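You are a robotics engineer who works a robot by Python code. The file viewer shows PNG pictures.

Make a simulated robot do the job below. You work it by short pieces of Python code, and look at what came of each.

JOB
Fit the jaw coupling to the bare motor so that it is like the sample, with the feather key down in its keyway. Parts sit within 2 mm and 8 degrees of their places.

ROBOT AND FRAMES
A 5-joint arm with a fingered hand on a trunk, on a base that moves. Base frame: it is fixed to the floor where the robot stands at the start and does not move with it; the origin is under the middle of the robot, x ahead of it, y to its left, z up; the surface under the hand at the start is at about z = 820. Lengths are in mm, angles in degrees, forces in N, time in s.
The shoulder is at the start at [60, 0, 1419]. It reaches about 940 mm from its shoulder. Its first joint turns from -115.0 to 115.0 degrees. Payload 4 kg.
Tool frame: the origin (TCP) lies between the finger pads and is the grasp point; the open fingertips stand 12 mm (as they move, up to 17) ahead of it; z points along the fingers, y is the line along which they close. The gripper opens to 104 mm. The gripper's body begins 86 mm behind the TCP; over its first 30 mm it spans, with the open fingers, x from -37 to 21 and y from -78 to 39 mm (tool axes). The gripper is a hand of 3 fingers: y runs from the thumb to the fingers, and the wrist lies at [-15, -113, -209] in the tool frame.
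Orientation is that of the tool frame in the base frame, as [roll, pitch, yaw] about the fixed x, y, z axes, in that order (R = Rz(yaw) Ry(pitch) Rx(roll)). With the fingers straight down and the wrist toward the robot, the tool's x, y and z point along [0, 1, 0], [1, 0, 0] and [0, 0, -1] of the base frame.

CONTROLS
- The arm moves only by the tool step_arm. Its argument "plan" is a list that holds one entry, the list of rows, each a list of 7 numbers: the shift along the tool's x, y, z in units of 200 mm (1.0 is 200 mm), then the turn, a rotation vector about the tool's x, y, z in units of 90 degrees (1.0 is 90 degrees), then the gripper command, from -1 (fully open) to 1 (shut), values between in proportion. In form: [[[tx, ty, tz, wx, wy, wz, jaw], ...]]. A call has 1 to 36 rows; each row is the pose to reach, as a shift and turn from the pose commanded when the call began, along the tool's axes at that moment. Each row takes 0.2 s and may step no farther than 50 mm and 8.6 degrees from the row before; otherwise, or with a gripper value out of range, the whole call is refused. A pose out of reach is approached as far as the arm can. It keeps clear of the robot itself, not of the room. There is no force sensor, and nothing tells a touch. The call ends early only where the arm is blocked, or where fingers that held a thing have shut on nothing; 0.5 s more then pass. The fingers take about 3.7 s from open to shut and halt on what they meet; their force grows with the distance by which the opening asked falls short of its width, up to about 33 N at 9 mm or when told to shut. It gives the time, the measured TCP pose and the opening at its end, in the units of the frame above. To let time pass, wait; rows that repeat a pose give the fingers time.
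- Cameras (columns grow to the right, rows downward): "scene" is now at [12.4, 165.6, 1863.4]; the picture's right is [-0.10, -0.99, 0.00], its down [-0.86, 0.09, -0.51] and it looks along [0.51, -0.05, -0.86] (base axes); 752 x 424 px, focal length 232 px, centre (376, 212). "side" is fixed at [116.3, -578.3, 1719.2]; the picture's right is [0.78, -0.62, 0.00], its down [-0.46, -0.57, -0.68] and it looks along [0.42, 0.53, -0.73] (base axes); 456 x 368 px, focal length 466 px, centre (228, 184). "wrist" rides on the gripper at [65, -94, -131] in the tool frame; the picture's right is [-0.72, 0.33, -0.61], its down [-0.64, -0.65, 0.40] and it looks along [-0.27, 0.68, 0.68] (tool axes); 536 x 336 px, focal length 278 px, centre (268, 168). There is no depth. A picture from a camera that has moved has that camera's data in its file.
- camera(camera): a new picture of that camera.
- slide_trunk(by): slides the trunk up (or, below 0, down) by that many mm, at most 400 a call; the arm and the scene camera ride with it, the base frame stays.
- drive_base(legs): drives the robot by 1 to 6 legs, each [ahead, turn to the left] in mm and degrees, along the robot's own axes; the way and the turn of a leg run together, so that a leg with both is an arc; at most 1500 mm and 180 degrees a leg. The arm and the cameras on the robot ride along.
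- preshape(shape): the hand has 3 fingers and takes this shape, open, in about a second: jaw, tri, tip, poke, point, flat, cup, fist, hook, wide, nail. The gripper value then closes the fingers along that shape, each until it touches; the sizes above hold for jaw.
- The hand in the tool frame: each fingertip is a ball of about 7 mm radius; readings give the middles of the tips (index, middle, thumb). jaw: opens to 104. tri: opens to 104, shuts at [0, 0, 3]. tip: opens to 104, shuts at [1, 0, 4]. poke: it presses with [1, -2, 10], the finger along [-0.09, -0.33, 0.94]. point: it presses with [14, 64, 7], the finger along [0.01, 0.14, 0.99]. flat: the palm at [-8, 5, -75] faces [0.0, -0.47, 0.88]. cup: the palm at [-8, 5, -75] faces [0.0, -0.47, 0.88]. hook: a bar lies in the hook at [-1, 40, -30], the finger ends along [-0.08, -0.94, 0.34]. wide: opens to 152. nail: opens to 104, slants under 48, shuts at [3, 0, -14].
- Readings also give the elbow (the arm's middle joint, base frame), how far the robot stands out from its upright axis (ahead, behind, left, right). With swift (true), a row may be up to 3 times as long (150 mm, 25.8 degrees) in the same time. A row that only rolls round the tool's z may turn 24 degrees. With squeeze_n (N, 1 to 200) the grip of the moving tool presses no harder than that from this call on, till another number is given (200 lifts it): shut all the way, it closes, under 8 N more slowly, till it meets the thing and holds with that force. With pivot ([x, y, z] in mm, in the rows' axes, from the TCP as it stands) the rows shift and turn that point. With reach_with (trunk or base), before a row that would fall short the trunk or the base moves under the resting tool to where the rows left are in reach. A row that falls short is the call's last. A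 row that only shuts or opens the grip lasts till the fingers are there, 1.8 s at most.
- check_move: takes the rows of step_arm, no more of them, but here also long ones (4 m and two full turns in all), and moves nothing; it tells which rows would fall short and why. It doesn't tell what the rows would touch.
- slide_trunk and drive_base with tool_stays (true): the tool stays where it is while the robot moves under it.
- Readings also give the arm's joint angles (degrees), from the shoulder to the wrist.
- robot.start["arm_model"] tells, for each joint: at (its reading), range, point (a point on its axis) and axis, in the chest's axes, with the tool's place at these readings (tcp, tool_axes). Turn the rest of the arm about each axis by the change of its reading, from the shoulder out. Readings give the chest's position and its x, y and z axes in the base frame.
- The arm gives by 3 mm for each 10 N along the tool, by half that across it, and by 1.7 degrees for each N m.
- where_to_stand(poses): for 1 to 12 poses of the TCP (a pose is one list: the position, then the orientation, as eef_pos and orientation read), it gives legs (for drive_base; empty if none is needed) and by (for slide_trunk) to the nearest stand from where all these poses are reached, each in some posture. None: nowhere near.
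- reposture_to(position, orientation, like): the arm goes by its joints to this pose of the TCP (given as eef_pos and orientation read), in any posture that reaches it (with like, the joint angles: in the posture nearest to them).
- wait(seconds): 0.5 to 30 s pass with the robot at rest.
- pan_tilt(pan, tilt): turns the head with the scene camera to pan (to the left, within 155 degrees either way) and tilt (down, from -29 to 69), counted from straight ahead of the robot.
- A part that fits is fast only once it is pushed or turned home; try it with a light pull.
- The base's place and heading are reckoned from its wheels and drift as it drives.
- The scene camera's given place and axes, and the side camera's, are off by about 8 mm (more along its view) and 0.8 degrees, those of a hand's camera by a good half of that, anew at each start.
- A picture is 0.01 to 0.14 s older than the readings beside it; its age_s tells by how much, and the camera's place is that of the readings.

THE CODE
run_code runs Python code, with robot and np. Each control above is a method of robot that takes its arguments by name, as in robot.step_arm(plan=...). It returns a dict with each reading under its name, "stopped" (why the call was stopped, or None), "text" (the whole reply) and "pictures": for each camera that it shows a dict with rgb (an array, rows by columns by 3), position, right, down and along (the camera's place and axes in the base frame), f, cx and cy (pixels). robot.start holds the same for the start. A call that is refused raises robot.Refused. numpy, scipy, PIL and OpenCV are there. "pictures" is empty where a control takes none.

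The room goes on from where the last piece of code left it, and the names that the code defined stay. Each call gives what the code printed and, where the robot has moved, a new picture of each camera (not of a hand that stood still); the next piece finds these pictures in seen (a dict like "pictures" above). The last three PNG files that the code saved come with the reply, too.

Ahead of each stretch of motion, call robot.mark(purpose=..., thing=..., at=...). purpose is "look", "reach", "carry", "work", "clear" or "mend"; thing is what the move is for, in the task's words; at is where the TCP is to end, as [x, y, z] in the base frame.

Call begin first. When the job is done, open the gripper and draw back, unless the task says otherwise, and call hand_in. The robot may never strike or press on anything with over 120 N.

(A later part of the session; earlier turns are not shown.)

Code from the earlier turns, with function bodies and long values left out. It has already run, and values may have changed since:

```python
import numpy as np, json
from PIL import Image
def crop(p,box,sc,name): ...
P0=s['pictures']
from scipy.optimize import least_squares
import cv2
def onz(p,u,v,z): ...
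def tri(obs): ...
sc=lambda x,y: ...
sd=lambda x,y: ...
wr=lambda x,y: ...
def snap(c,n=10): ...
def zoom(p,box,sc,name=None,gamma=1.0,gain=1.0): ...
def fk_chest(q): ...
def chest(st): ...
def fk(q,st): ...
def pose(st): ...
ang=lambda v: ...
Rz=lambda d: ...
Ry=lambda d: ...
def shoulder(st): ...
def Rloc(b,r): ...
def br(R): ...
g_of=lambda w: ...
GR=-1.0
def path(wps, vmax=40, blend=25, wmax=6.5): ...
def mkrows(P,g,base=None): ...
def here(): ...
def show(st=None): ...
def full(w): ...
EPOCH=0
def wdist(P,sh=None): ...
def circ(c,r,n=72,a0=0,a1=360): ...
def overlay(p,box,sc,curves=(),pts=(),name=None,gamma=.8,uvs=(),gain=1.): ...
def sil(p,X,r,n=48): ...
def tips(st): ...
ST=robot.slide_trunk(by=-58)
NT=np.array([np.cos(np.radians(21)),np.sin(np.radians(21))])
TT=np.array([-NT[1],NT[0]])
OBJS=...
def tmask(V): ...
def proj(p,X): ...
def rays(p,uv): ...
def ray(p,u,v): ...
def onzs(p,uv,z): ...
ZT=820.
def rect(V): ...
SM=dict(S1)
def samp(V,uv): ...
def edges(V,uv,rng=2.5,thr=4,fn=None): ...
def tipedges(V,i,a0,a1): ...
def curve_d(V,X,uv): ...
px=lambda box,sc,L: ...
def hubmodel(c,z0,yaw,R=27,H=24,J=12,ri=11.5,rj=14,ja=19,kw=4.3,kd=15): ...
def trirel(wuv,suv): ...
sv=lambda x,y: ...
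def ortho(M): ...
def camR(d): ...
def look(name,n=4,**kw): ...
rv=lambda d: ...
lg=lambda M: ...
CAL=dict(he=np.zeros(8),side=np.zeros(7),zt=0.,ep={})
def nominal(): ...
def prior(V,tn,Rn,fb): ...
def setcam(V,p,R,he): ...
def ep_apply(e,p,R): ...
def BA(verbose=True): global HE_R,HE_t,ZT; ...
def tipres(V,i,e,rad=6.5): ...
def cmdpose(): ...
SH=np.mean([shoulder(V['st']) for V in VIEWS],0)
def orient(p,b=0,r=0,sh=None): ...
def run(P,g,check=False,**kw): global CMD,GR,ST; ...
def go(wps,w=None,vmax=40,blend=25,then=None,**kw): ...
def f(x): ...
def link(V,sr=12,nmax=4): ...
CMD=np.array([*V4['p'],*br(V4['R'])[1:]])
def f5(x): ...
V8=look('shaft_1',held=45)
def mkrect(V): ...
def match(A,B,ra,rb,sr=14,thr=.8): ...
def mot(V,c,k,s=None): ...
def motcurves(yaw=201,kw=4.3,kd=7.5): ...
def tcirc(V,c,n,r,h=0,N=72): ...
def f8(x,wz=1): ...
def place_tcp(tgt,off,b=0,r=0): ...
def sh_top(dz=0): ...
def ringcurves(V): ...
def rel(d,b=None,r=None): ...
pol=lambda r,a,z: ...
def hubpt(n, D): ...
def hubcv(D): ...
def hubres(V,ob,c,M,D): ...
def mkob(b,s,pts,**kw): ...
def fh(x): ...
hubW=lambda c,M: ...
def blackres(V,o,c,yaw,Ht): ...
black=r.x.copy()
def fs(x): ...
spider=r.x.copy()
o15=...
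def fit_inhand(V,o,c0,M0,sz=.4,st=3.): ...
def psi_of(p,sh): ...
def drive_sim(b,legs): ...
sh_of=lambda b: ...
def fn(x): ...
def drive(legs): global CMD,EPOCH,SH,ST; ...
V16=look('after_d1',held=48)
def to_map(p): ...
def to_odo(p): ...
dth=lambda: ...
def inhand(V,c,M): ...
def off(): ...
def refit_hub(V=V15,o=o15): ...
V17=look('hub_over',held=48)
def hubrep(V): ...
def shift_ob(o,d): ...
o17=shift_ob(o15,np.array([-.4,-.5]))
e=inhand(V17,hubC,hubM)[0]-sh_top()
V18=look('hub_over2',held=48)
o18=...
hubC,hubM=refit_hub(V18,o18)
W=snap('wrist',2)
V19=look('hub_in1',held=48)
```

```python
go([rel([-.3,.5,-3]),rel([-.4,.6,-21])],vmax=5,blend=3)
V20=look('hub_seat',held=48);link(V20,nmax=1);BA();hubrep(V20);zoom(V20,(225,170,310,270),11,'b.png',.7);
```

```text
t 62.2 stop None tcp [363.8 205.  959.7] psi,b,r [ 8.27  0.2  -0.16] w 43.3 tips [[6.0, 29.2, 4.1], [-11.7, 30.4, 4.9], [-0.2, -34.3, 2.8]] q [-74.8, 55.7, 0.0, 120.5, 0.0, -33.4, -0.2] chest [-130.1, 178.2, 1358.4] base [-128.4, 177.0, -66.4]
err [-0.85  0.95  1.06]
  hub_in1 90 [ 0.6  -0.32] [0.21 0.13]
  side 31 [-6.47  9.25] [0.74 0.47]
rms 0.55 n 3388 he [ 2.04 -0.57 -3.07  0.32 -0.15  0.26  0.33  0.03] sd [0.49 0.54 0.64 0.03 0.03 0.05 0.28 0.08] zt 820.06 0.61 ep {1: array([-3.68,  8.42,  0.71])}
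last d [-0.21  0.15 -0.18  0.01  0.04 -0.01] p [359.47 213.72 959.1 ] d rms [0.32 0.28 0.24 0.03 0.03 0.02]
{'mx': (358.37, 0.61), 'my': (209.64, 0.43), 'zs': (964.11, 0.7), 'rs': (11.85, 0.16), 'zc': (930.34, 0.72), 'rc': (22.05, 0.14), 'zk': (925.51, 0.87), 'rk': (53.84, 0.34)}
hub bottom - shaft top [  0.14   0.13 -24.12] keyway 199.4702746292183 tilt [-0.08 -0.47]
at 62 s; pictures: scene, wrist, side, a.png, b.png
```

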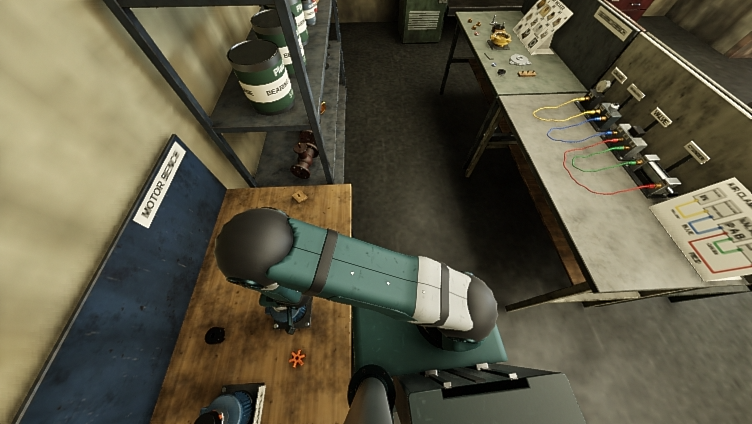

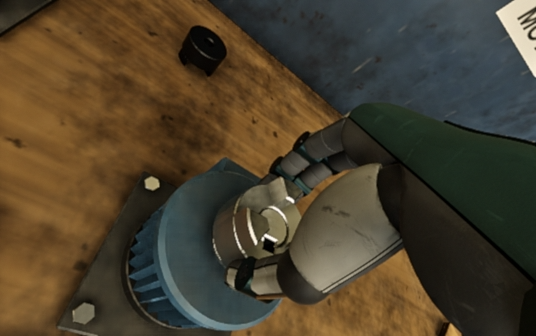

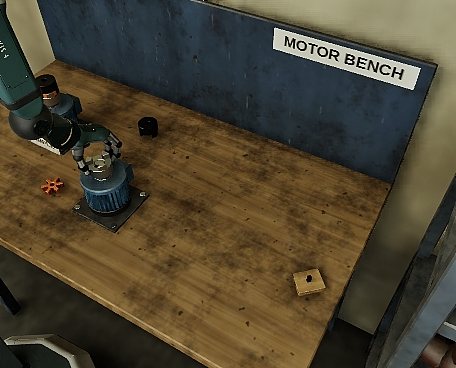

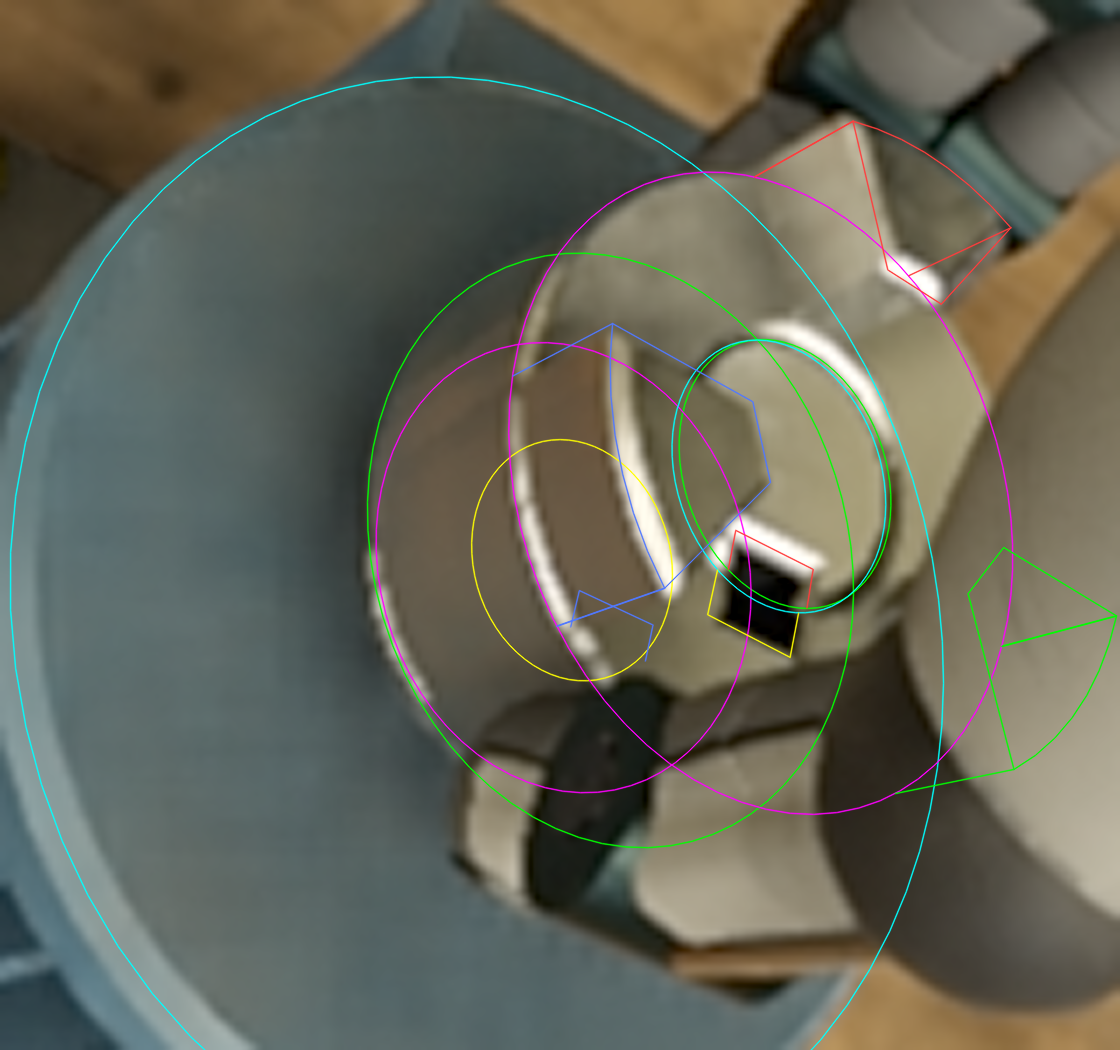

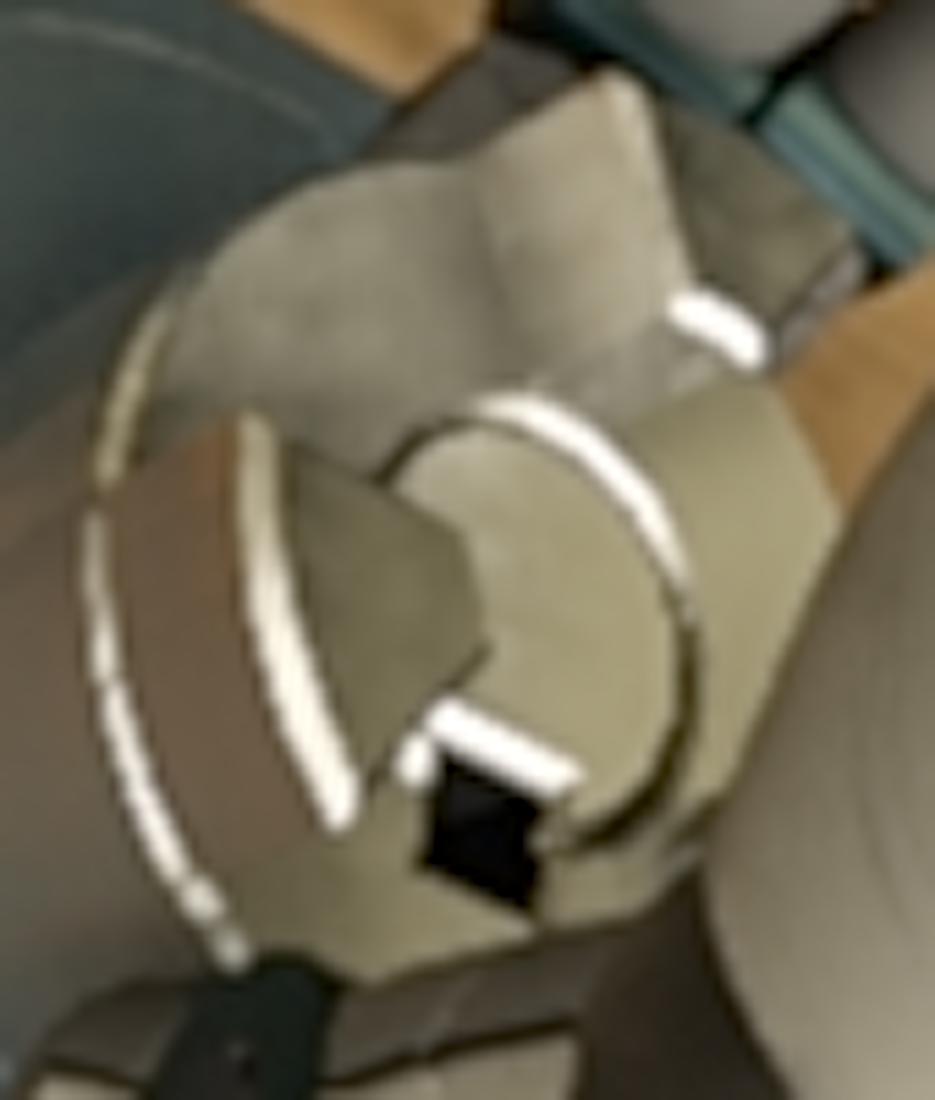

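```python
def topview(V,c,z,half,s,yaw=21,gamma=.7,lines=()):
    # up in the picture = direction yaw
    u=(np.arange(int(2*half*s))+.5)/s-half;U,Vv=np.meshgrid(u,u);M=Rz(yaw)
    X=np.array([c[0],c[1],z])-Vv[...,None]*M[:,0]-U[...,None]*M[:,1];uv=(proj(V,X)-.5).astype(np.float32)
    a=cv2.remap(V['f32'],uv[...,0],uv[...,1],cv2.INTER_CUBIC);a=np.ascontiguousarray((255*(np.clip(a,0,255)/255)**gamma).astype(np.uint8))
    for L in lines:
        L=(np.array(L)[:,:2]-np.array(c[:2]))@M[:2,:2];q=np.stack([half-L[:,1],half-L[:,0]],1)*s-.5
        cv2.polylines(a,[np.round(q*16).astype(np.int32)],False,(0,255,0),1,cv2.LINE_AA,4)
    return a
slot=lambda yaw=201:np.array([[7.7,4.4,0],[15.4,4.4,0],[15.4,-4.4,0],[7.7,-4.4,0],[7.7,4.4,0]])@Rz(yaw).T+sh_top()
Image.fromarray(topview(V20,sh_top(),963.8,20,24,lines=[slot(),circ(sh_top(),12.2)])).save('a.png')
```

```text
at 62 s; pictures: a.png
```

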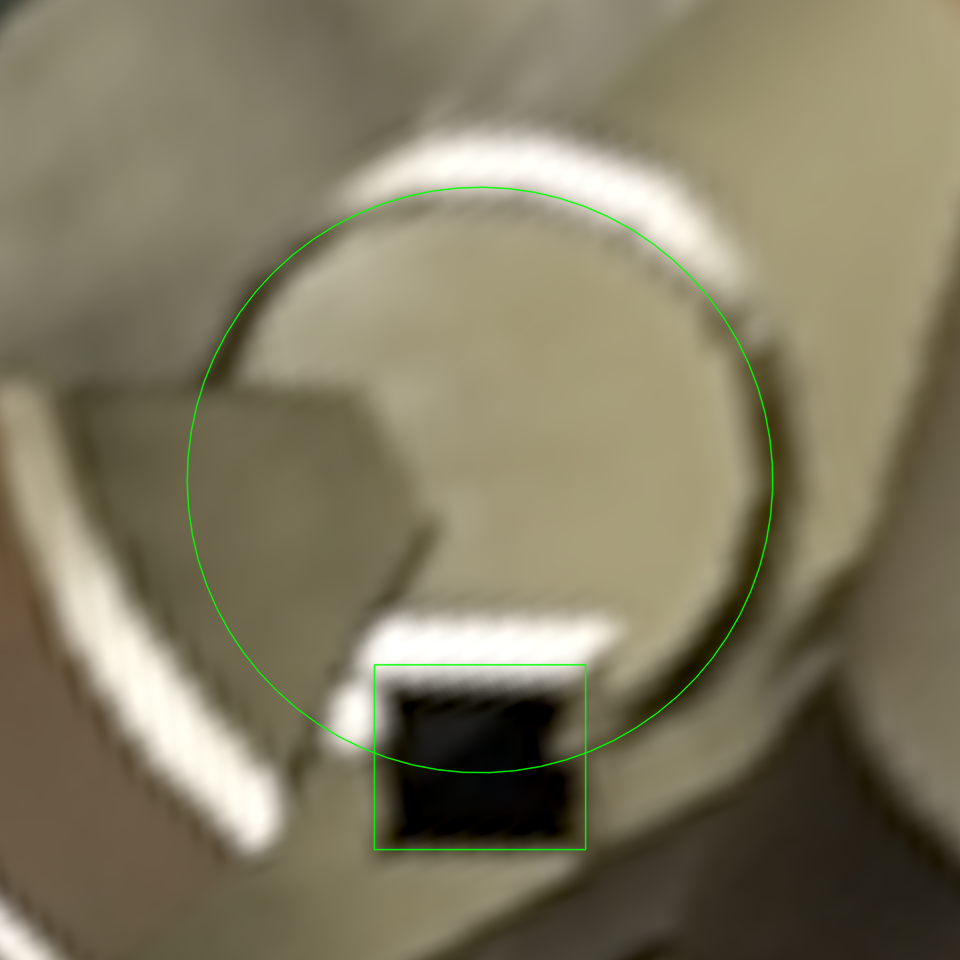

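```python
robot.mark(purpose='clear',thing='steel coupling hub',at=[390,165,1005])
go([],then=[68])
go([rel([0,0,42]),rel([26,-40,48])],vmax=22,blend=10)
V21=look('hub_done');link(V21,nmax=2);BA()
Image.fromarray(topview(V21,sh_top(),963.8,30,17,lines=[slot(),circ(sh_top(),12.2),circ(sh_top(),28.1)])).save('a.png')
```

```text
t 63.5 stop None tcp [362.8 204.9 958.2] psi,b,r [ 8.27  0.1  -0.16] w 69.4 tips [[6.0, 40.8, 3.9], [-11.0, 42.4, 3.7], [-0.4, -43.2, 2.5]] q [-74.8, 55.9, 0.0, 120.4, 0.0, -33.5, -0.2] chest [-130.2, 178.0, 1358.3] base [-128.4, 177.0, -66.4]
err [-1.85  0.85 -0.44]
t 65.1 stop None tcp [ 388.6  165.5 1005.4] psi,b,r [ 3.64 -0.4   0.17] w 68.4 tips [[6.0, 40.8, 3.9], [-11.0, 42.4, 3.7], [0.5, -41.4, 3.6]] q [-69.9, 48.6, 0.0, 120.2, 0.0, -25.5, -0.1] chest [-130.0, 177.9, 1358.3] base [-128.4, 177.0, -66.4]
err [-2.05  1.45 -1.24]
  hub_in1 73 [1.56 1.87] [0.55 0.2 ]
  hub_over2 72 [0.06 1.14] [0.4  0.19]
  side 47 [-4.31 10.95] [0.6  0.34]
rms 0.55 n 3772 he [ 1.89 -0.52 -3.01  0.32 -0.14  0.27  0.26  0.01] sd [0.48 0.53 0.64 0.03 0.03 0.05 0.28 0.07] zt 820.03 0.61 ep {1: array([-3.68,  8.59,  0.72])}
last d [-0.31  0.72  0.26  0.05 -0.09  0.02] p [ 385.33  175.18 1005.01] d rms [0.32 0.32 0.24 0.03 0.03 0.02]
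{'mx': (358.47, 0.61), 'my': (209.57, 0.43), 'zs': (964.07, 0.7), 'rs': (11.85, 0.16), 'zc': (930.3, 0.72), 'rc': (22.05, 0.14), 'zk': (925.48, 0.87), 'rk': (53.83, 0.34)}
at 65 s; pictures: scene, wrist, side, a.png
```

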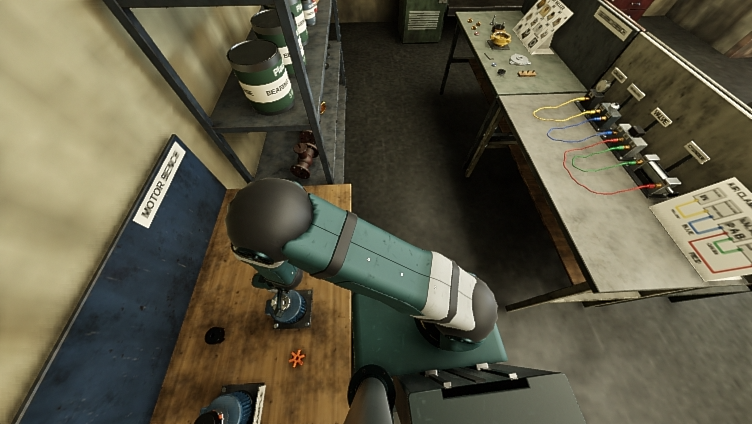

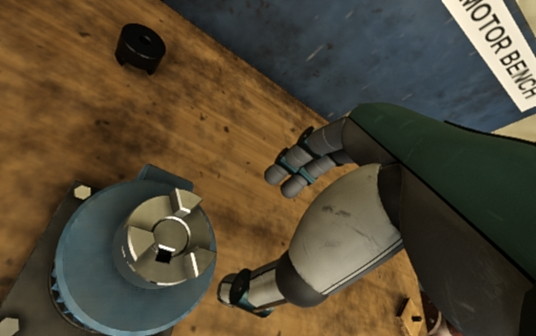

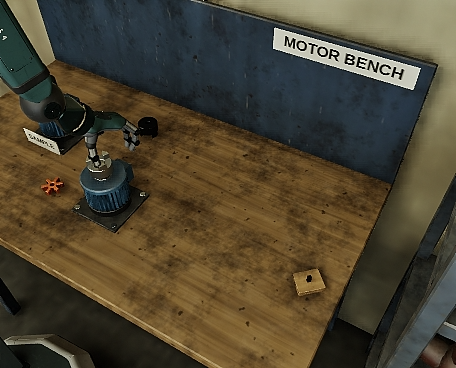

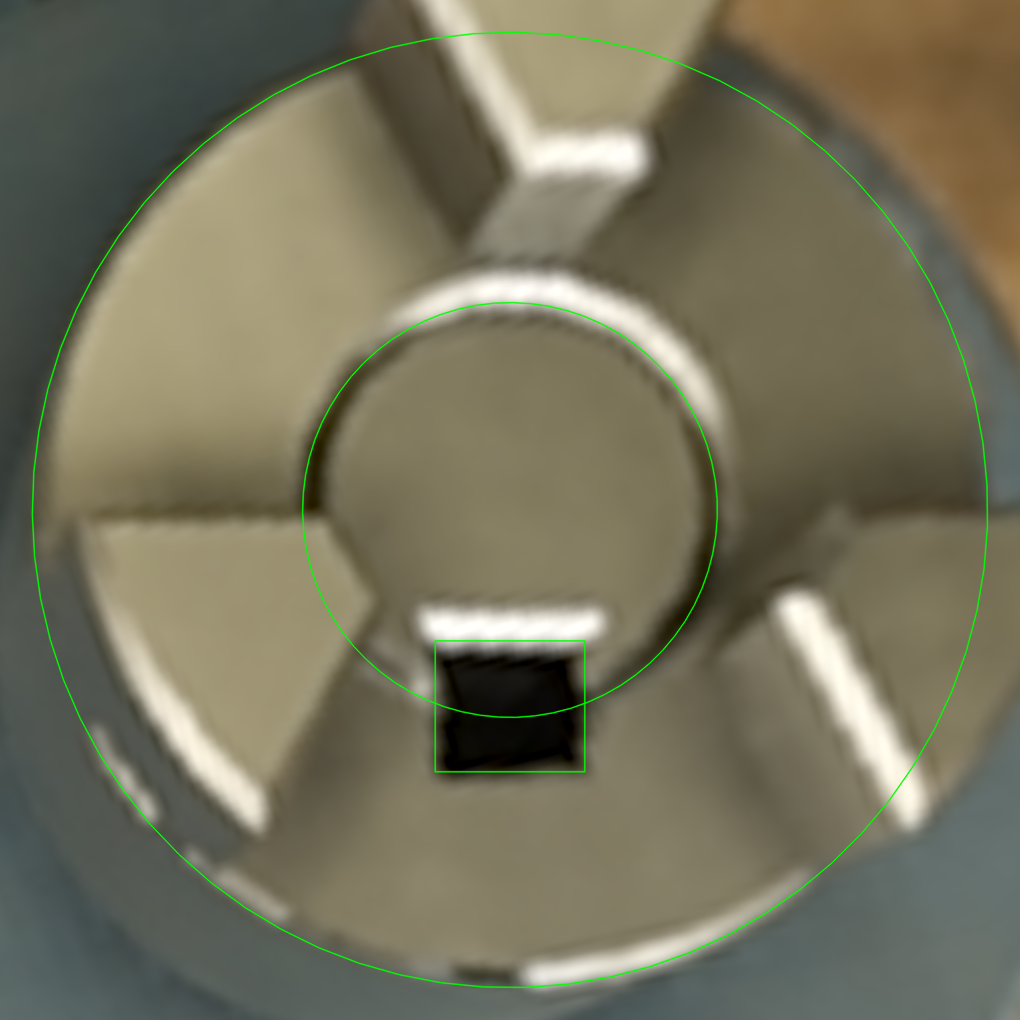

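```python
zoom(V21,(392,292,436,336),20,'a.png',.7)
C=snap('scene',2);zoom(C,(284,182,314,212),24,'b.png',.7)
print(tri([(V21,415.5,318),(SM,289+241/12,262+198/12)]))
key_p=np.array([580,-266,845.]);slot_p=sh_top()+pol(11.7,201,0)
h=ang(chest(ST)[1][:,0])+dth();S=to_map(SH)
for d in(95,100,105,110): 
    s=S+pol(d,h,0);print(d,s,psi_of(slot_p,s),psi_of(key_p,s),np.linalg.norm((key_p-s)[:2]),wdist([key_p],s))
```

```text
(array([ 582.21, -265.79,  838.61]), [array([-0. ,  0.1]), array([ 0. , -0.1])])
95 [ -70.17   38.53 1359.46] 19.850821679010313 -26.300011455973042 717.954917355145 [677.01]
100 [ -68.13   33.97 1359.46] 20.486695971074624 -26.0443661497116 714.1765828850081 [673.64]
105 [ -66.08   29.4  1359.46] 21.123230011165063 -25.785981184441304 710.4133442779494 [670.28]
110 [ -64.04   24.84 1359.46] 21.760267167547568 -25.524823365576403 706.6654427061322 [666.95]
at 65 s; pictures: a.png, b.png
```

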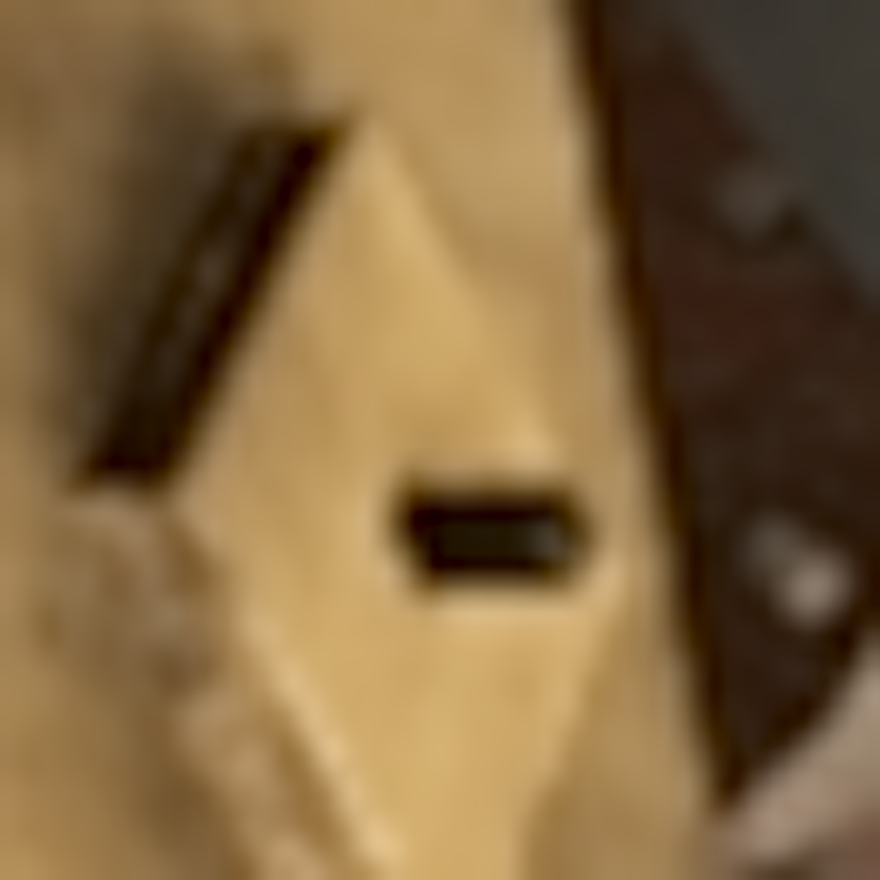

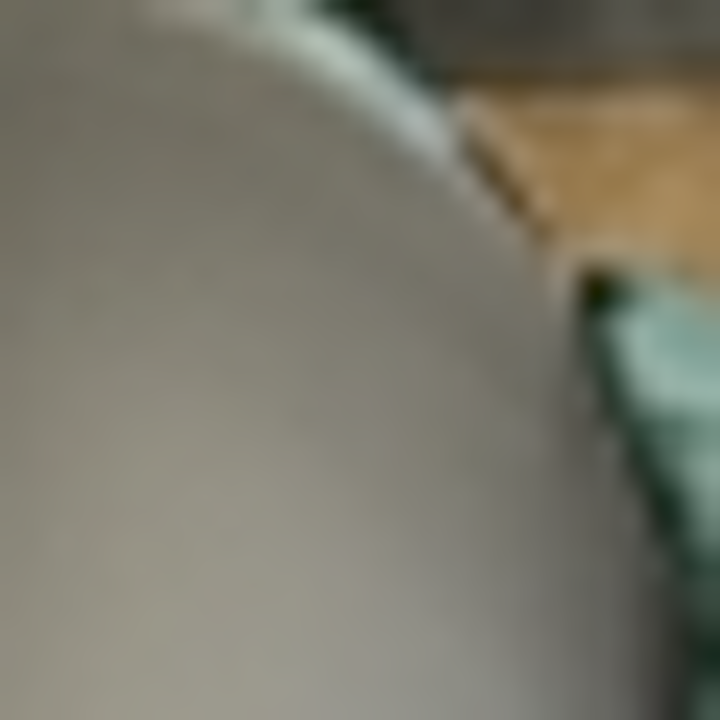

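```python
OBJS['block']=[(582,-266,52,820,850)]
robot.mark(purpose='reach',thing='feather key',at=[586,-275,845])
drive([[104,0]])
ST=robot.preshape(shape='tip');show();GR=-1
CAL['ep'][EPOCH]=CAL['ep'][EPOCH-1].copy()
def preset(V):
    p,R=pose(V['st']);p,R=ep_apply(CAL['ep'][EPOCH],p,R);setcam(V,p,R,CAL['he'])
kp=to_odo([582,-266,0]);R=orient(kp);t=kp-R[:,0]*22+R[:,1]*4
go([(470,-70,975),(t[0],t[1],876)],w=24,vmax=38,blend=60)
V22=look('key_1');preset(V22);link(V22,sr=20,nmax=3);BA();zoom(V22,(130,150,330,320),6,'a.png',.7);
```

```text
t 66.6 stop None tcp [ 430.3   71.3 1005. ] psi,b,r [ 3.07 -0.3  -0.16] w 68.4 tips [[6.0, 40.8, 3.9], [-11.0, 42.4, 3.7], [0.5, -41.4, 3.6]] q [-69.9, 48.5, 0.0, 120.3, 0.0, -25.5, -0.2] chest [-89.8, 84.5, 1359.2] base [-89.7, 82.1, -67.1]
cmd [ 430.83   69.69 1007.5     0.      0.  ] err [-0.53  1.61 -2.5 ]
t 67.5 stop None tcp [ 430.4   72.4 1004.8] psi,b,r [ 2.94 -0.3  -0.33] w 94.2 tips [[0.6, 55.9, 3.4], [-10.3, -4.3, -42.2], [0.0, -59.1, 1.9]] q [-69.9, 48.6, 0.0, 120.2, 0.0, -25.5, -0.1] chest [-89.5, 84.9, 1359.7] base [-89.8, 82.3, -67.1]
t 71.1 stop None tcp [ 574.6 -295.7  875.7] psi,b,r [-27.96  -0.3   -0.33] w 23.4 tips [[-0.2, 18.1, 3.6], [-9.4, -3.2, -47.6], [0.1, -20.3, 3.2]] q [-38.6, 90.2, 0.0, 47.5, 0.0, 5.7, -0.4] chest [-89.5, 84.9, 1359.7] base [-89.8, 82.2, -67.1]
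err [ 1.32  3.1  -0.3 ]
  after_d1 6 [  0.78 -12.31] [0.14 0.31]
  side 12 [-2.69 -0.32] [0.57 0.29]
rms 0.55 n 3808 he [ 1.94 -0.49 -3.    0.32 -0.15  0.27  0.25  0.01] sd [0.48 0.53 0.64 0.03 0.03 0.05 0.27 0.07] zt 820.05 0.61 ep {1: array([-3.69,  8.6 ,  0.72]), 2: array([-5.05,  7.65,  0.87])}
last d [-0.01  0.01 -0.18 -0.02  0.02  0.  ] p [ 576.79 -284.95  874.71] d rms [0.32 0.32 0.24 0.03 0.03 0.02]
{'mx': (358.47, 0.61), 'my': (209.59, 0.43), 'zs': (964.08, 0.7), 'rs': (11.85, 0.16), 'zc': (930.32, 0.72), 'rc': (22.05, 0.14), 'zk': (925.5, 0.87), 'rk': (53.82, 0.34)}
at 71 s; pictures: scene, wrist, side, a.png
```

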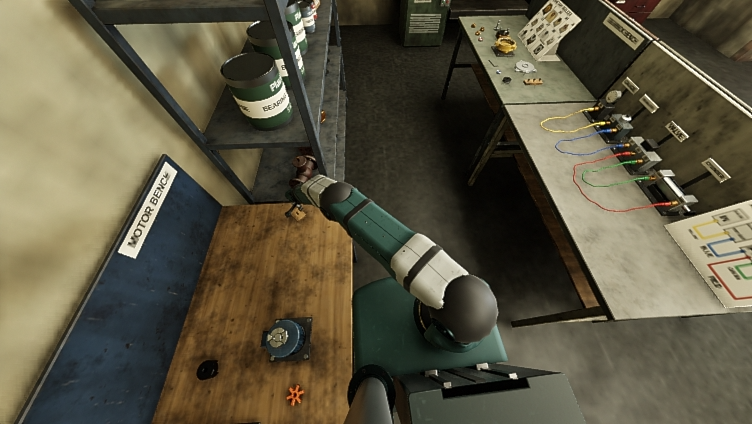

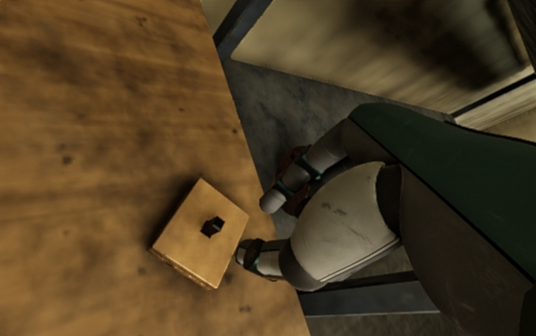

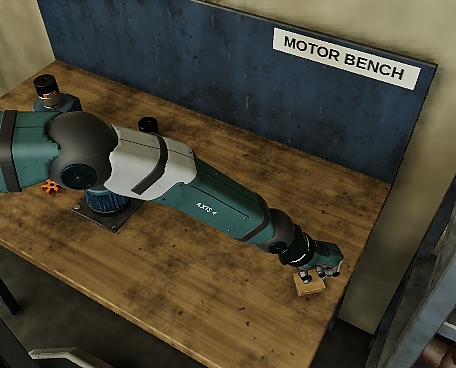

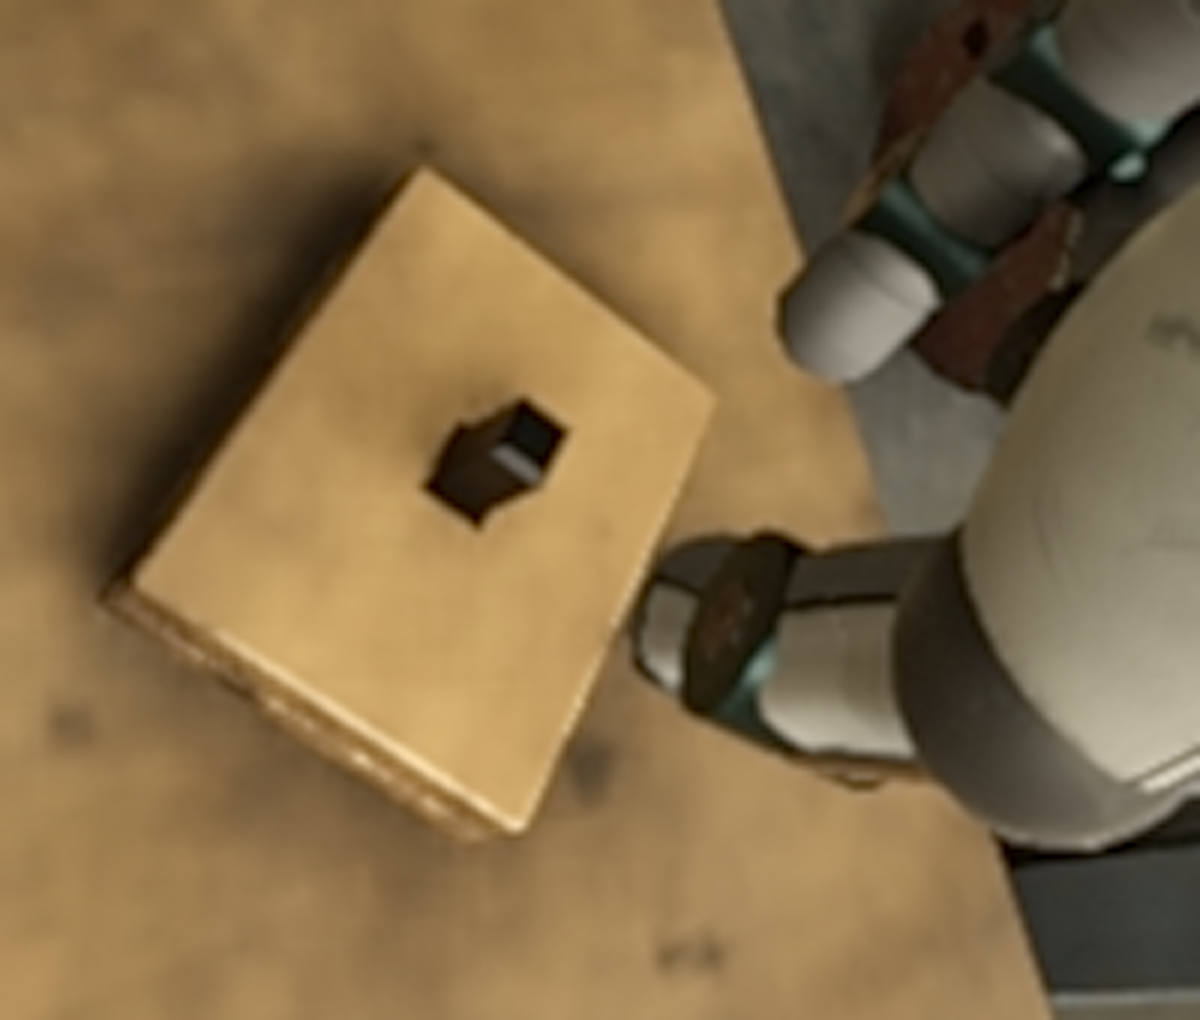

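```python
b=(130,150)
blk=px(b,6,[(425,164),(720,397),(522,834),(130,581)]);blkb=px(b,6,[(101,599),(478,842)]);hole=px(b,6,[(461,424),(421,485),(478,530)])
blk21=px((392,292),20,[(362,105),(170,490)]);blk21b=px((392,292),20,[(68,490)])
def fb(x):
    c=np.array([x[0],x[1],0]);M=Rz(x[2]);a,b_,h,ha,hb=x[3:8]
    T=lambda L:np.array(L)@M.T+c+[0,0,ZT]
    return np.r_[(proj(V22,T([[a,b_,h],[a,-b_,h],[-a,-b_,h],[-a,b_,h]]))-blk).ravel(),(proj(V22,T([[-a,b_,0],[-a,-b_,0]]))-blkb).ravel(),(proj(V22,T([[ha,hb,h],[-ha,hb,h],[-ha,-hb,h]]))-hole).ravel(),(proj(V21,T([[a,b_,h],[-a,b_,h]]))-blk21).ravel(),(proj(V21,T([[-a,b_,0]]))-blk21b).ravel()]
r=least_squares(fb,[582,-266,-26,30,24,10,4,4]);print(r.x,r.fun.std());BL=r.x
zoom(V22,(194,208,232,246),26,'a.png',.5)
print(tri([(V22,130+531/6,150+440/6),(V21,392+560/20,292+537/20)]))
```

```text
[ 581.54 -269.03  -26.12   30.68   25.54   10.15    4.66    4.26] 0.30674341346000583
(array([ 581.89, -268.55,  845.78]), [array([-0.1, -0.3]), array([0. , 0.1])])
at 71 s; pictures: a.png
```

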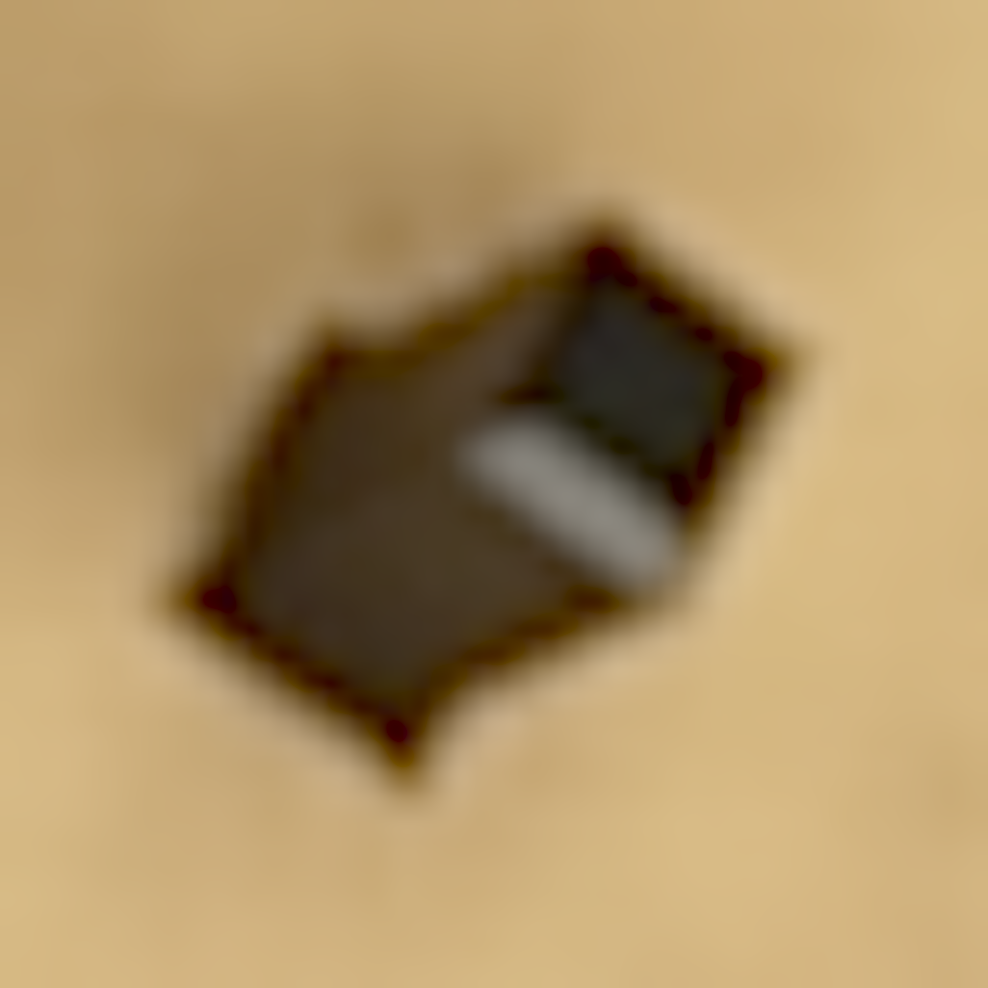

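```python
kt=px((194,208),26,[(603,210),(806,350),(660,598),(465,452)])
for z in(843,844,845.5):
    K=onzs(V22,kt,z);print(z,K.mean(0),[(round(ang(K[(i+1)%4]-K[i]),1),round(np.linalg.norm(K[(i+1)%4]-K[i]),2)) for i in range(4)])
kc=onzs(V22,kt,844.5).mean(0)
rectc=lambda c,yaw,a,b:np.array([[a,b,0],[a,-b,0],[-a,-b,0],[-a,b,0],[a,b,0]])@Rz(yaw).T+c
A=topview(V22,kc,844.5,10,30,-26.1,.6,[rectc(kc,-26.1,4,3.5)]);hc=np.array([*BL[:2],0]);B=topview(V22,hc,830.2,10,30,-26.1,.6,[rectc(hc,-26.1,4.6,4.1)])
Cc=topview(V21,slot_p,963.8,10,30,21,.6,[rectc(slot_p,21,3.8,4.3)]);D=topview(V8,slot_p,963.8,10,30,21,.8,[rectc(slot_p,21,3.8,4.3)])
Image.fromarray(np.vstack([np.hstack([A,B]),np.hstack([Cc,D])])).save('a.png')
def prof(V,c,z,yaw,lat,rng=9):
    s=np.arange(-rng,rng,.05);X=np.array([c[0],c[1],z])+s[:,None,None]*pol(1,yaw,0)+np.array(lat)[None,:,None]*pol(1,yaw+90,0)
    I=samp(V,proj(V,X)).mean((1,2));L=(np.clip(I,0,255)/255)**2.2;g=np.gradient(I);gl=np.gradient(L);return np.round([s[g.argmin()],s[g.argmax()],s[gl.argmin()],s[gl.argmax()]],2)
print('slot tang (hub part)',prof(V21,slot_p,963.8,111,[1,1.5,2]),'shaft part',prof(V21,slot_p,963.8,111,[-1,-1.5,-2]),'radial',prof(V21,slot_p,963.8,21,[-2,-1,0,1,2],5))
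print('key far',prof(V22,kc,844.5,-26.1,[-1,0,1],6),'right',prof(V22,kc,844.5,-116.1,[-1,0,1],6))
```

```text
843 [ 582.6  -270.09  843.  ] [(np.float64(-113.5), np.float64(6.86)), (np.float64(151.5), np.float64(8.34)), (np.float64(63.4), np.float64(6.55)), (np.float64(-26.4), np.float64(7.96))]
844 [ 582.24 -269.56  844.  ] [(np.float64(-113.5), np.float64(6.82)), (np.float64(151.5), np.float64(8.29)), (np.float64(63.4), np.float64(6.51)), (np.float64(-26.4), np.float64(7.92))]
845.5 [ 581.72 -268.76  845.5 ] [(np.float64(-113.5), np.float64(6.76)), (np.float64(151.5), np.float64(8.21)), (np.float64(63.4), np.float64(6.45)), (np.float64(-26.4), np.float64(7.84))]
slot tang (hub part) [-4.35  4.35 -4.65  4.65] shaft part [5.75 4.4  5.65 4.75] radial [-3.95  3.75  4.95  4.1 ]
key far [-2.25  3.95 -2.6   4.3 ] right [-5.4   3.7  -5.65  4.05]
at 71 s; pictures: a.png
```

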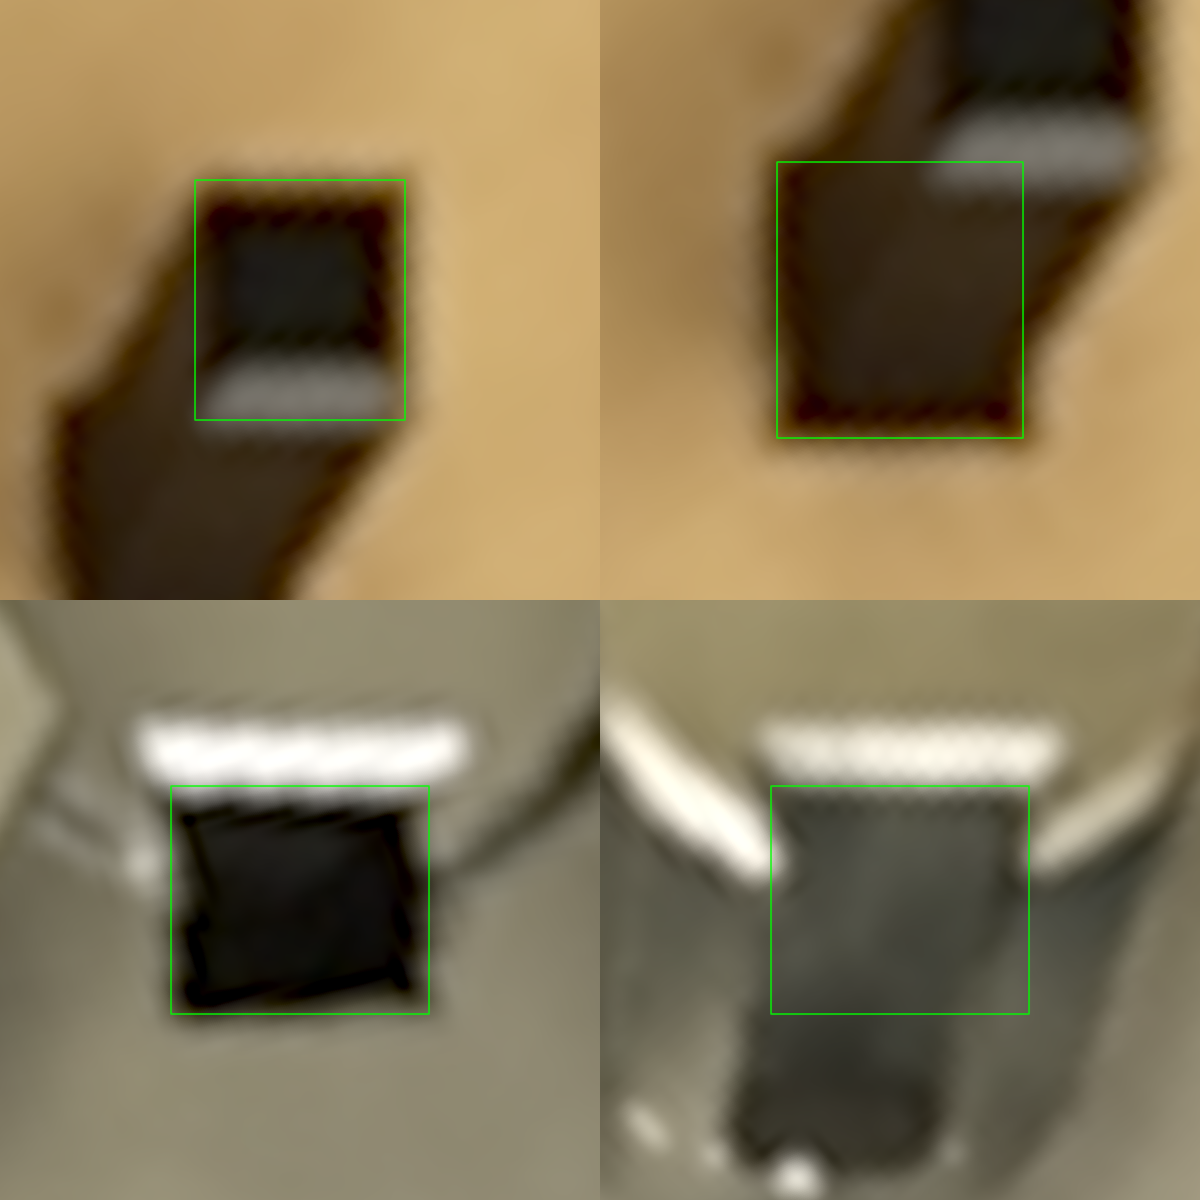

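```python
from scipy.optimize import brentq
lev=lambda r,lo=-30,hi=50:brentq(lambda b:Rloc(b,r)[2,1],lo,hi)
nt=lambda n,t:np.array([*(n*NT+t*TT),SH[2]])
NTof=lambda p:np.array([p[:2]@NT,p[:2]@TT])
key_p=np.array([582.,-269.2,840]);black_p=np.array([*black[:2],845]);spider_p=np.array([*spider[:2],830])
for r in(-10,-20,-25,-30,-35,-40):
    b=lev(r);L=Rloc(b,r)
    t1=brentq(lambda t:ang(orient(key_p,b,r,nt(-160,t))[:,1])-63.9,-1500,0);t2=brentq(lambda t:ang(orient(slot_p,b,r,nt(-50,t))[:,1])-21,-300,900);s2=nt(-50,t2)
    out=[]
    for r1 in(12,-12):
        b1=lev(r1);Rp=orient(black_p,b1,r1,s2);Rq=orient(sh_top(),-74-b1,r1-180*np.sign(r1),s2);d=lg(Rq@Rp.T);out.append(round((d[2]+black[2]-21+60)%120-60,1))
    print('roll',r,'b',round(b,1),'delta',round(ang(L[:,1]),1),'tilt',round(np.degrees(np.arcsin(L[2,0])),1),'t pick',round(t1),'psi',round(br(orient(key_p,b,r,nt(-160,t1)))[0]),'t place',round(t2),'black flip mismatch',out,'black dist',round(np.linalg.norm((black_p-s2)[:2])),'spider psi',round(psi_of(spider_p,s2),1))
base_map=lambda:np.array([*to_map(chest(ST)[0])[:2],ang(chest(ST)[1][:,0])+dth()])
print(base_map(),NTof(base_map()))
print('table right edge',NTof(onz(V22,200,0,ZT)),NTof(onz(V22,308,330,ZT)),'front right corner',NTof(onz(V16,376,285,ZT)),'front',NTof(onz(V16,250,335,ZT)),'left corner',NTof(onz(P0['scene'],231,387,820)))
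print('left leg',[NTof(onz(SM,x/6,240+y/6,0)) for x,y in[(83,452),(127,407)]])
```

```text
roll -10 b 0.4 delta 8.0 tilt -6.1 t pick -894 psi 56 t place 121 black flip mismatch [np.float64(12.3), np.float64(9.4)] black dist 731 spider psi 33.6
roll -20 b 1.7 delta 15.9 tilt -12.4 t pick -772 psi 48 t place 192 black flip mismatch [np.float64(9.3), np.float64(6.4)] black dist 732 spider psi 24.3
roll -25 b 2.7 delta 19.7 tilt -15.7 t pick -718 psi 44 t place 229 black flip mismatch [np.float64(7.9), np.float64(5.0)] black dist 735 spider psi 19.3
roll -30 b 4.0 delta 23.5 tilt -19.2 t pick -668 psi 40 t place 267 black flip mismatch [np.float64(6.7), np.float64(3.8)] black dist 740 spider psi 14.2
roll -35 b 5.6 delta 27.3 tilt -22.8 t pick -622 psi 37 t place 307 black flip mismatch [np.float64(5.5), np.float64(2.8)] black dist 747 spider psi 9.0
roll -40 b 7.5 delta 30.9 tilt -26.8 t pick -578 psi 33 t place 348 black flip mismatch [np.float64(4.6), np.float64(1.9)] black dist 757 spider psi 3.7
[-92.59  85.71 -65.82] [-55.72 113.2 ]
table right edge [ 700.77 -529.39] [ 348.5  -530.21] front right corner [ 190.69 -529.13] front [ 192.1  -223.25] left corner [205.5  669.22]
left leg [array([221.31, 611.76]), array([259.44, 611.33])]
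at 71 s; pictures: none, as the robot has not moved
```

```python
RK=-33.;BK=lev(RK)
b0=base_map()
def fn(x):
    b=drive_sim(b0,[[200,x[0]],[x[1],x[2]]]);s=sh_of(b)
    return [ang(orient(key_p,BK,RK,s)[:,1])-63.9,(NTof(b)[0]+170)/10,b[2]+68]
r=least_squares(fn,[-22,500,18]);legs=[[200,float(r.x[0])],[float(r.x[1]),float(r.x[2])]];bK1=drive_sim(b0,legs);print(legs,bK1,NTof(bK1))
def clearance(b0,legs):
    o=[];b=np.array(b0)
    for s,t in legs:
        for i in range(20):
            b=drive_sim(b,[[s/20,t/20]])
            for L in(nt(221,-471),nt(221,-510),nt(221,611)):
                q=Rz(-b[2])[:2,:2]@(L[:2]-b[:2]);o.append(min(np.linalg.norm(q)-290,np.hypot(max(abs(q[0])-130,0),max(abs(q[1])-326,0))))
    return min(o)
print('leg clearance',clearance(b0,legs))
robot.mark(purpose='reach',thing='feather key',at=[586,-275,845])
go([rel([0,0,40])],vmax=20)
ST=robot.drive_base(legs=legs,tool_stays=True);show();print(ST['text'])
```

```text
[[200, -23.448651979858433], [509.5702972850293, 21.265470747167562]] [  50.12 -604.93  -68.  ] [-170.   -582.71]
leg clearance 61.306204038227236
t 72.2 stop None tcp [ 575.  -296.3  914.2] psi,b,r [-27.96  -0.2   -0.33] w 23.4 tips [[-0.2, 18.1, 3.6], [-9.4, -3.2, -47.6], [0.1, -20.3, 3.2]] q [-38.5, 83.1, 0.0, 55.1, 0.0, 5.0, -0.4] chest [-89.5, 84.8, 1359.7] base [-89.8, 82.2, -67.1]
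err [ 1.72  2.5  -1.8 ]
t 73.4 stop None tcp [ 575.4 -297.8  913.9] psi,b,r [-27.46  -0.2    0.17] w 23.4 tips [[-0.2, 18.1, 3.6], [-9.4, -3.2, -47.6], [0.1, -20.3, 3.2]] q [-40.6, 81.8, 0.0, 58.2, 0.0, 3.2, 0.1] chest [-84.9, 72.5, 1359.4] base [-84.8, 73.1, -68.3]
time_s: 73.4
eef_pos: [575.4, -297.8, 913.9]
orientation: [-179.8, -0.1, 62.4]
gripper_width: 23.4
shape: tip
fingertips: [[-0.2, 18.1, 3.6], [-9.4, -3.2, -47.6], [0.1, -20.3, 3.2]]
joint angles: [-40.6, 81.8, 0.0, 58.2, 0.0, 3.2, 0.1]
elbow: [240.2, -143.0, 1370.2]
trunk travel left (down, up): [-872.0, 118.0]
robot x, y, heading: [-84.8, 73.1, -68.3]
stands out: [636.0, 286.0, 516.0, 326.0]
chest position: [-84.9, 72.5, 1359.4]
chest axes: [[0.3717, -0.9283, -0.0003], [0.9283, 0.3717, -0.0002], [0.0003, -0.0002, 1.0]]
head pan, tilt: [-6.0, 59.3]
cut short: leg 1
at 73 s; pictures: scene, wrist, side
```

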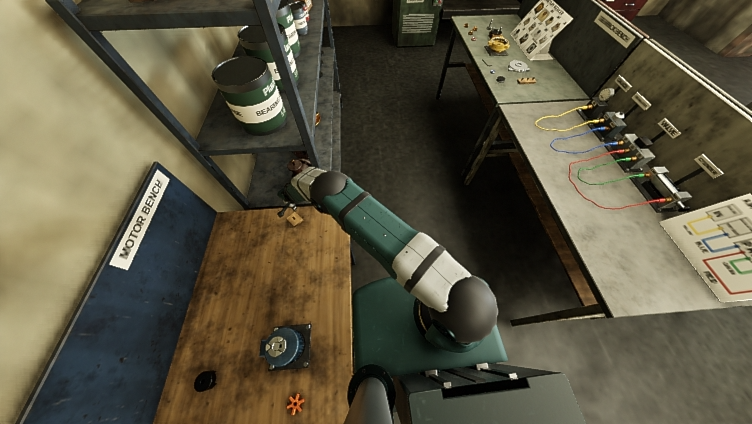

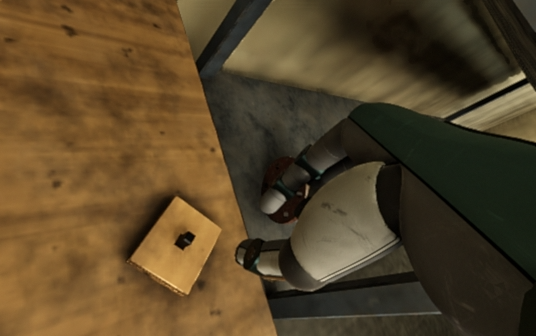

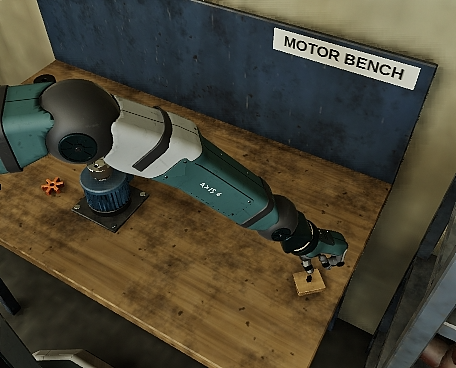

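```python
def resync():
    global CMD,SH,EPOCH
    p,R=pose(ST);CMD=np.array([*p,*br(R)[1:]]);SH=shoulder(ST)
resync();CAL['ep'][EPOCH+1]=CAL['ep'][EPOCH].copy()
C=seen['scene'];o1_,d1=ray(P0['scene'],560,140);o2_,d2=ray(C,297,50)
s=np.linalg.solve(np.stack([d1[:2],-d2[:2]],1),(o2_-o1_)[:2]);post=o1_+d1*s[0];print('shelf front post',post,NTof(post))
b0=base_map();r=least_squares(fn,[-22,500,18]);legs=[[200,float(r.x[0])],[float(r.x[1]),float(r.x[2])]];print(legs,clearance(b0,legs))
for n_,t_ in[(380,-80),(400,60),(420,130)]:
    c=nt(n_,t_);loc=Rz(-b0[2])@(c-[b0[0],b0[1],0]);b=drive_sim(b0,legs);print(n_,t_,'ends at',NTof(Rz(b[2])@loc+[b[0],b[1],0]))
```

```text
shelf front post [ 191.08  -59.43 1682.02] [ 157.09 -123.96]
[[200, -21.89945202928503], [496.23935156898875, 21.21135561623712]] 61.104641995865904
380 -80 ends at [ 263.48 -767.91]
400 60 ends at [ 285.16 -628.16]
420 130 ends at [ 306.  -558.4]
at 73 s; pictures: none, as the robot has not moved
```

```python
def vline(obs):
    A=[];b=[]
    for V,u,v in obs:
        o,d=ray(V,u,v);n=np.array([-d[1],d[0]]);n/=np.linalg.norm(n);A.append(n);b.append(n@o[:2]);print('  from',o[:2],round(ang(d),1))
    x=np.linalg.lstsq(np.array(A),np.array(b),rcond=None)[0];return x,NTof(x),np.array(A)@x-b
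print(vline([(V22,310,303),(V22,410,295),(V16,425,10),(V16,505,125),(P0['scene'],560,140),(C,297,50)]))
zoom(C,(100,0,400,250),4,'a.png',.6);
```

```text
from [ 524.24 -181.49] -86.7
  from [ 524.24 -181.49] -86.8
  from [243.19  89.67] -33.5
  from [243.19  89.67] -55.8
  from [ 12.4 165.6] -51.5
  from [ 73.4 122.6] -57.1
(array([ 474.9, -251.7]), array([ 353.15, -405.17]), array([ -53.29,  -53.21, -156.51,   -0.16,  102.71,  133.96]))
at 73 s; pictures: a.png
```

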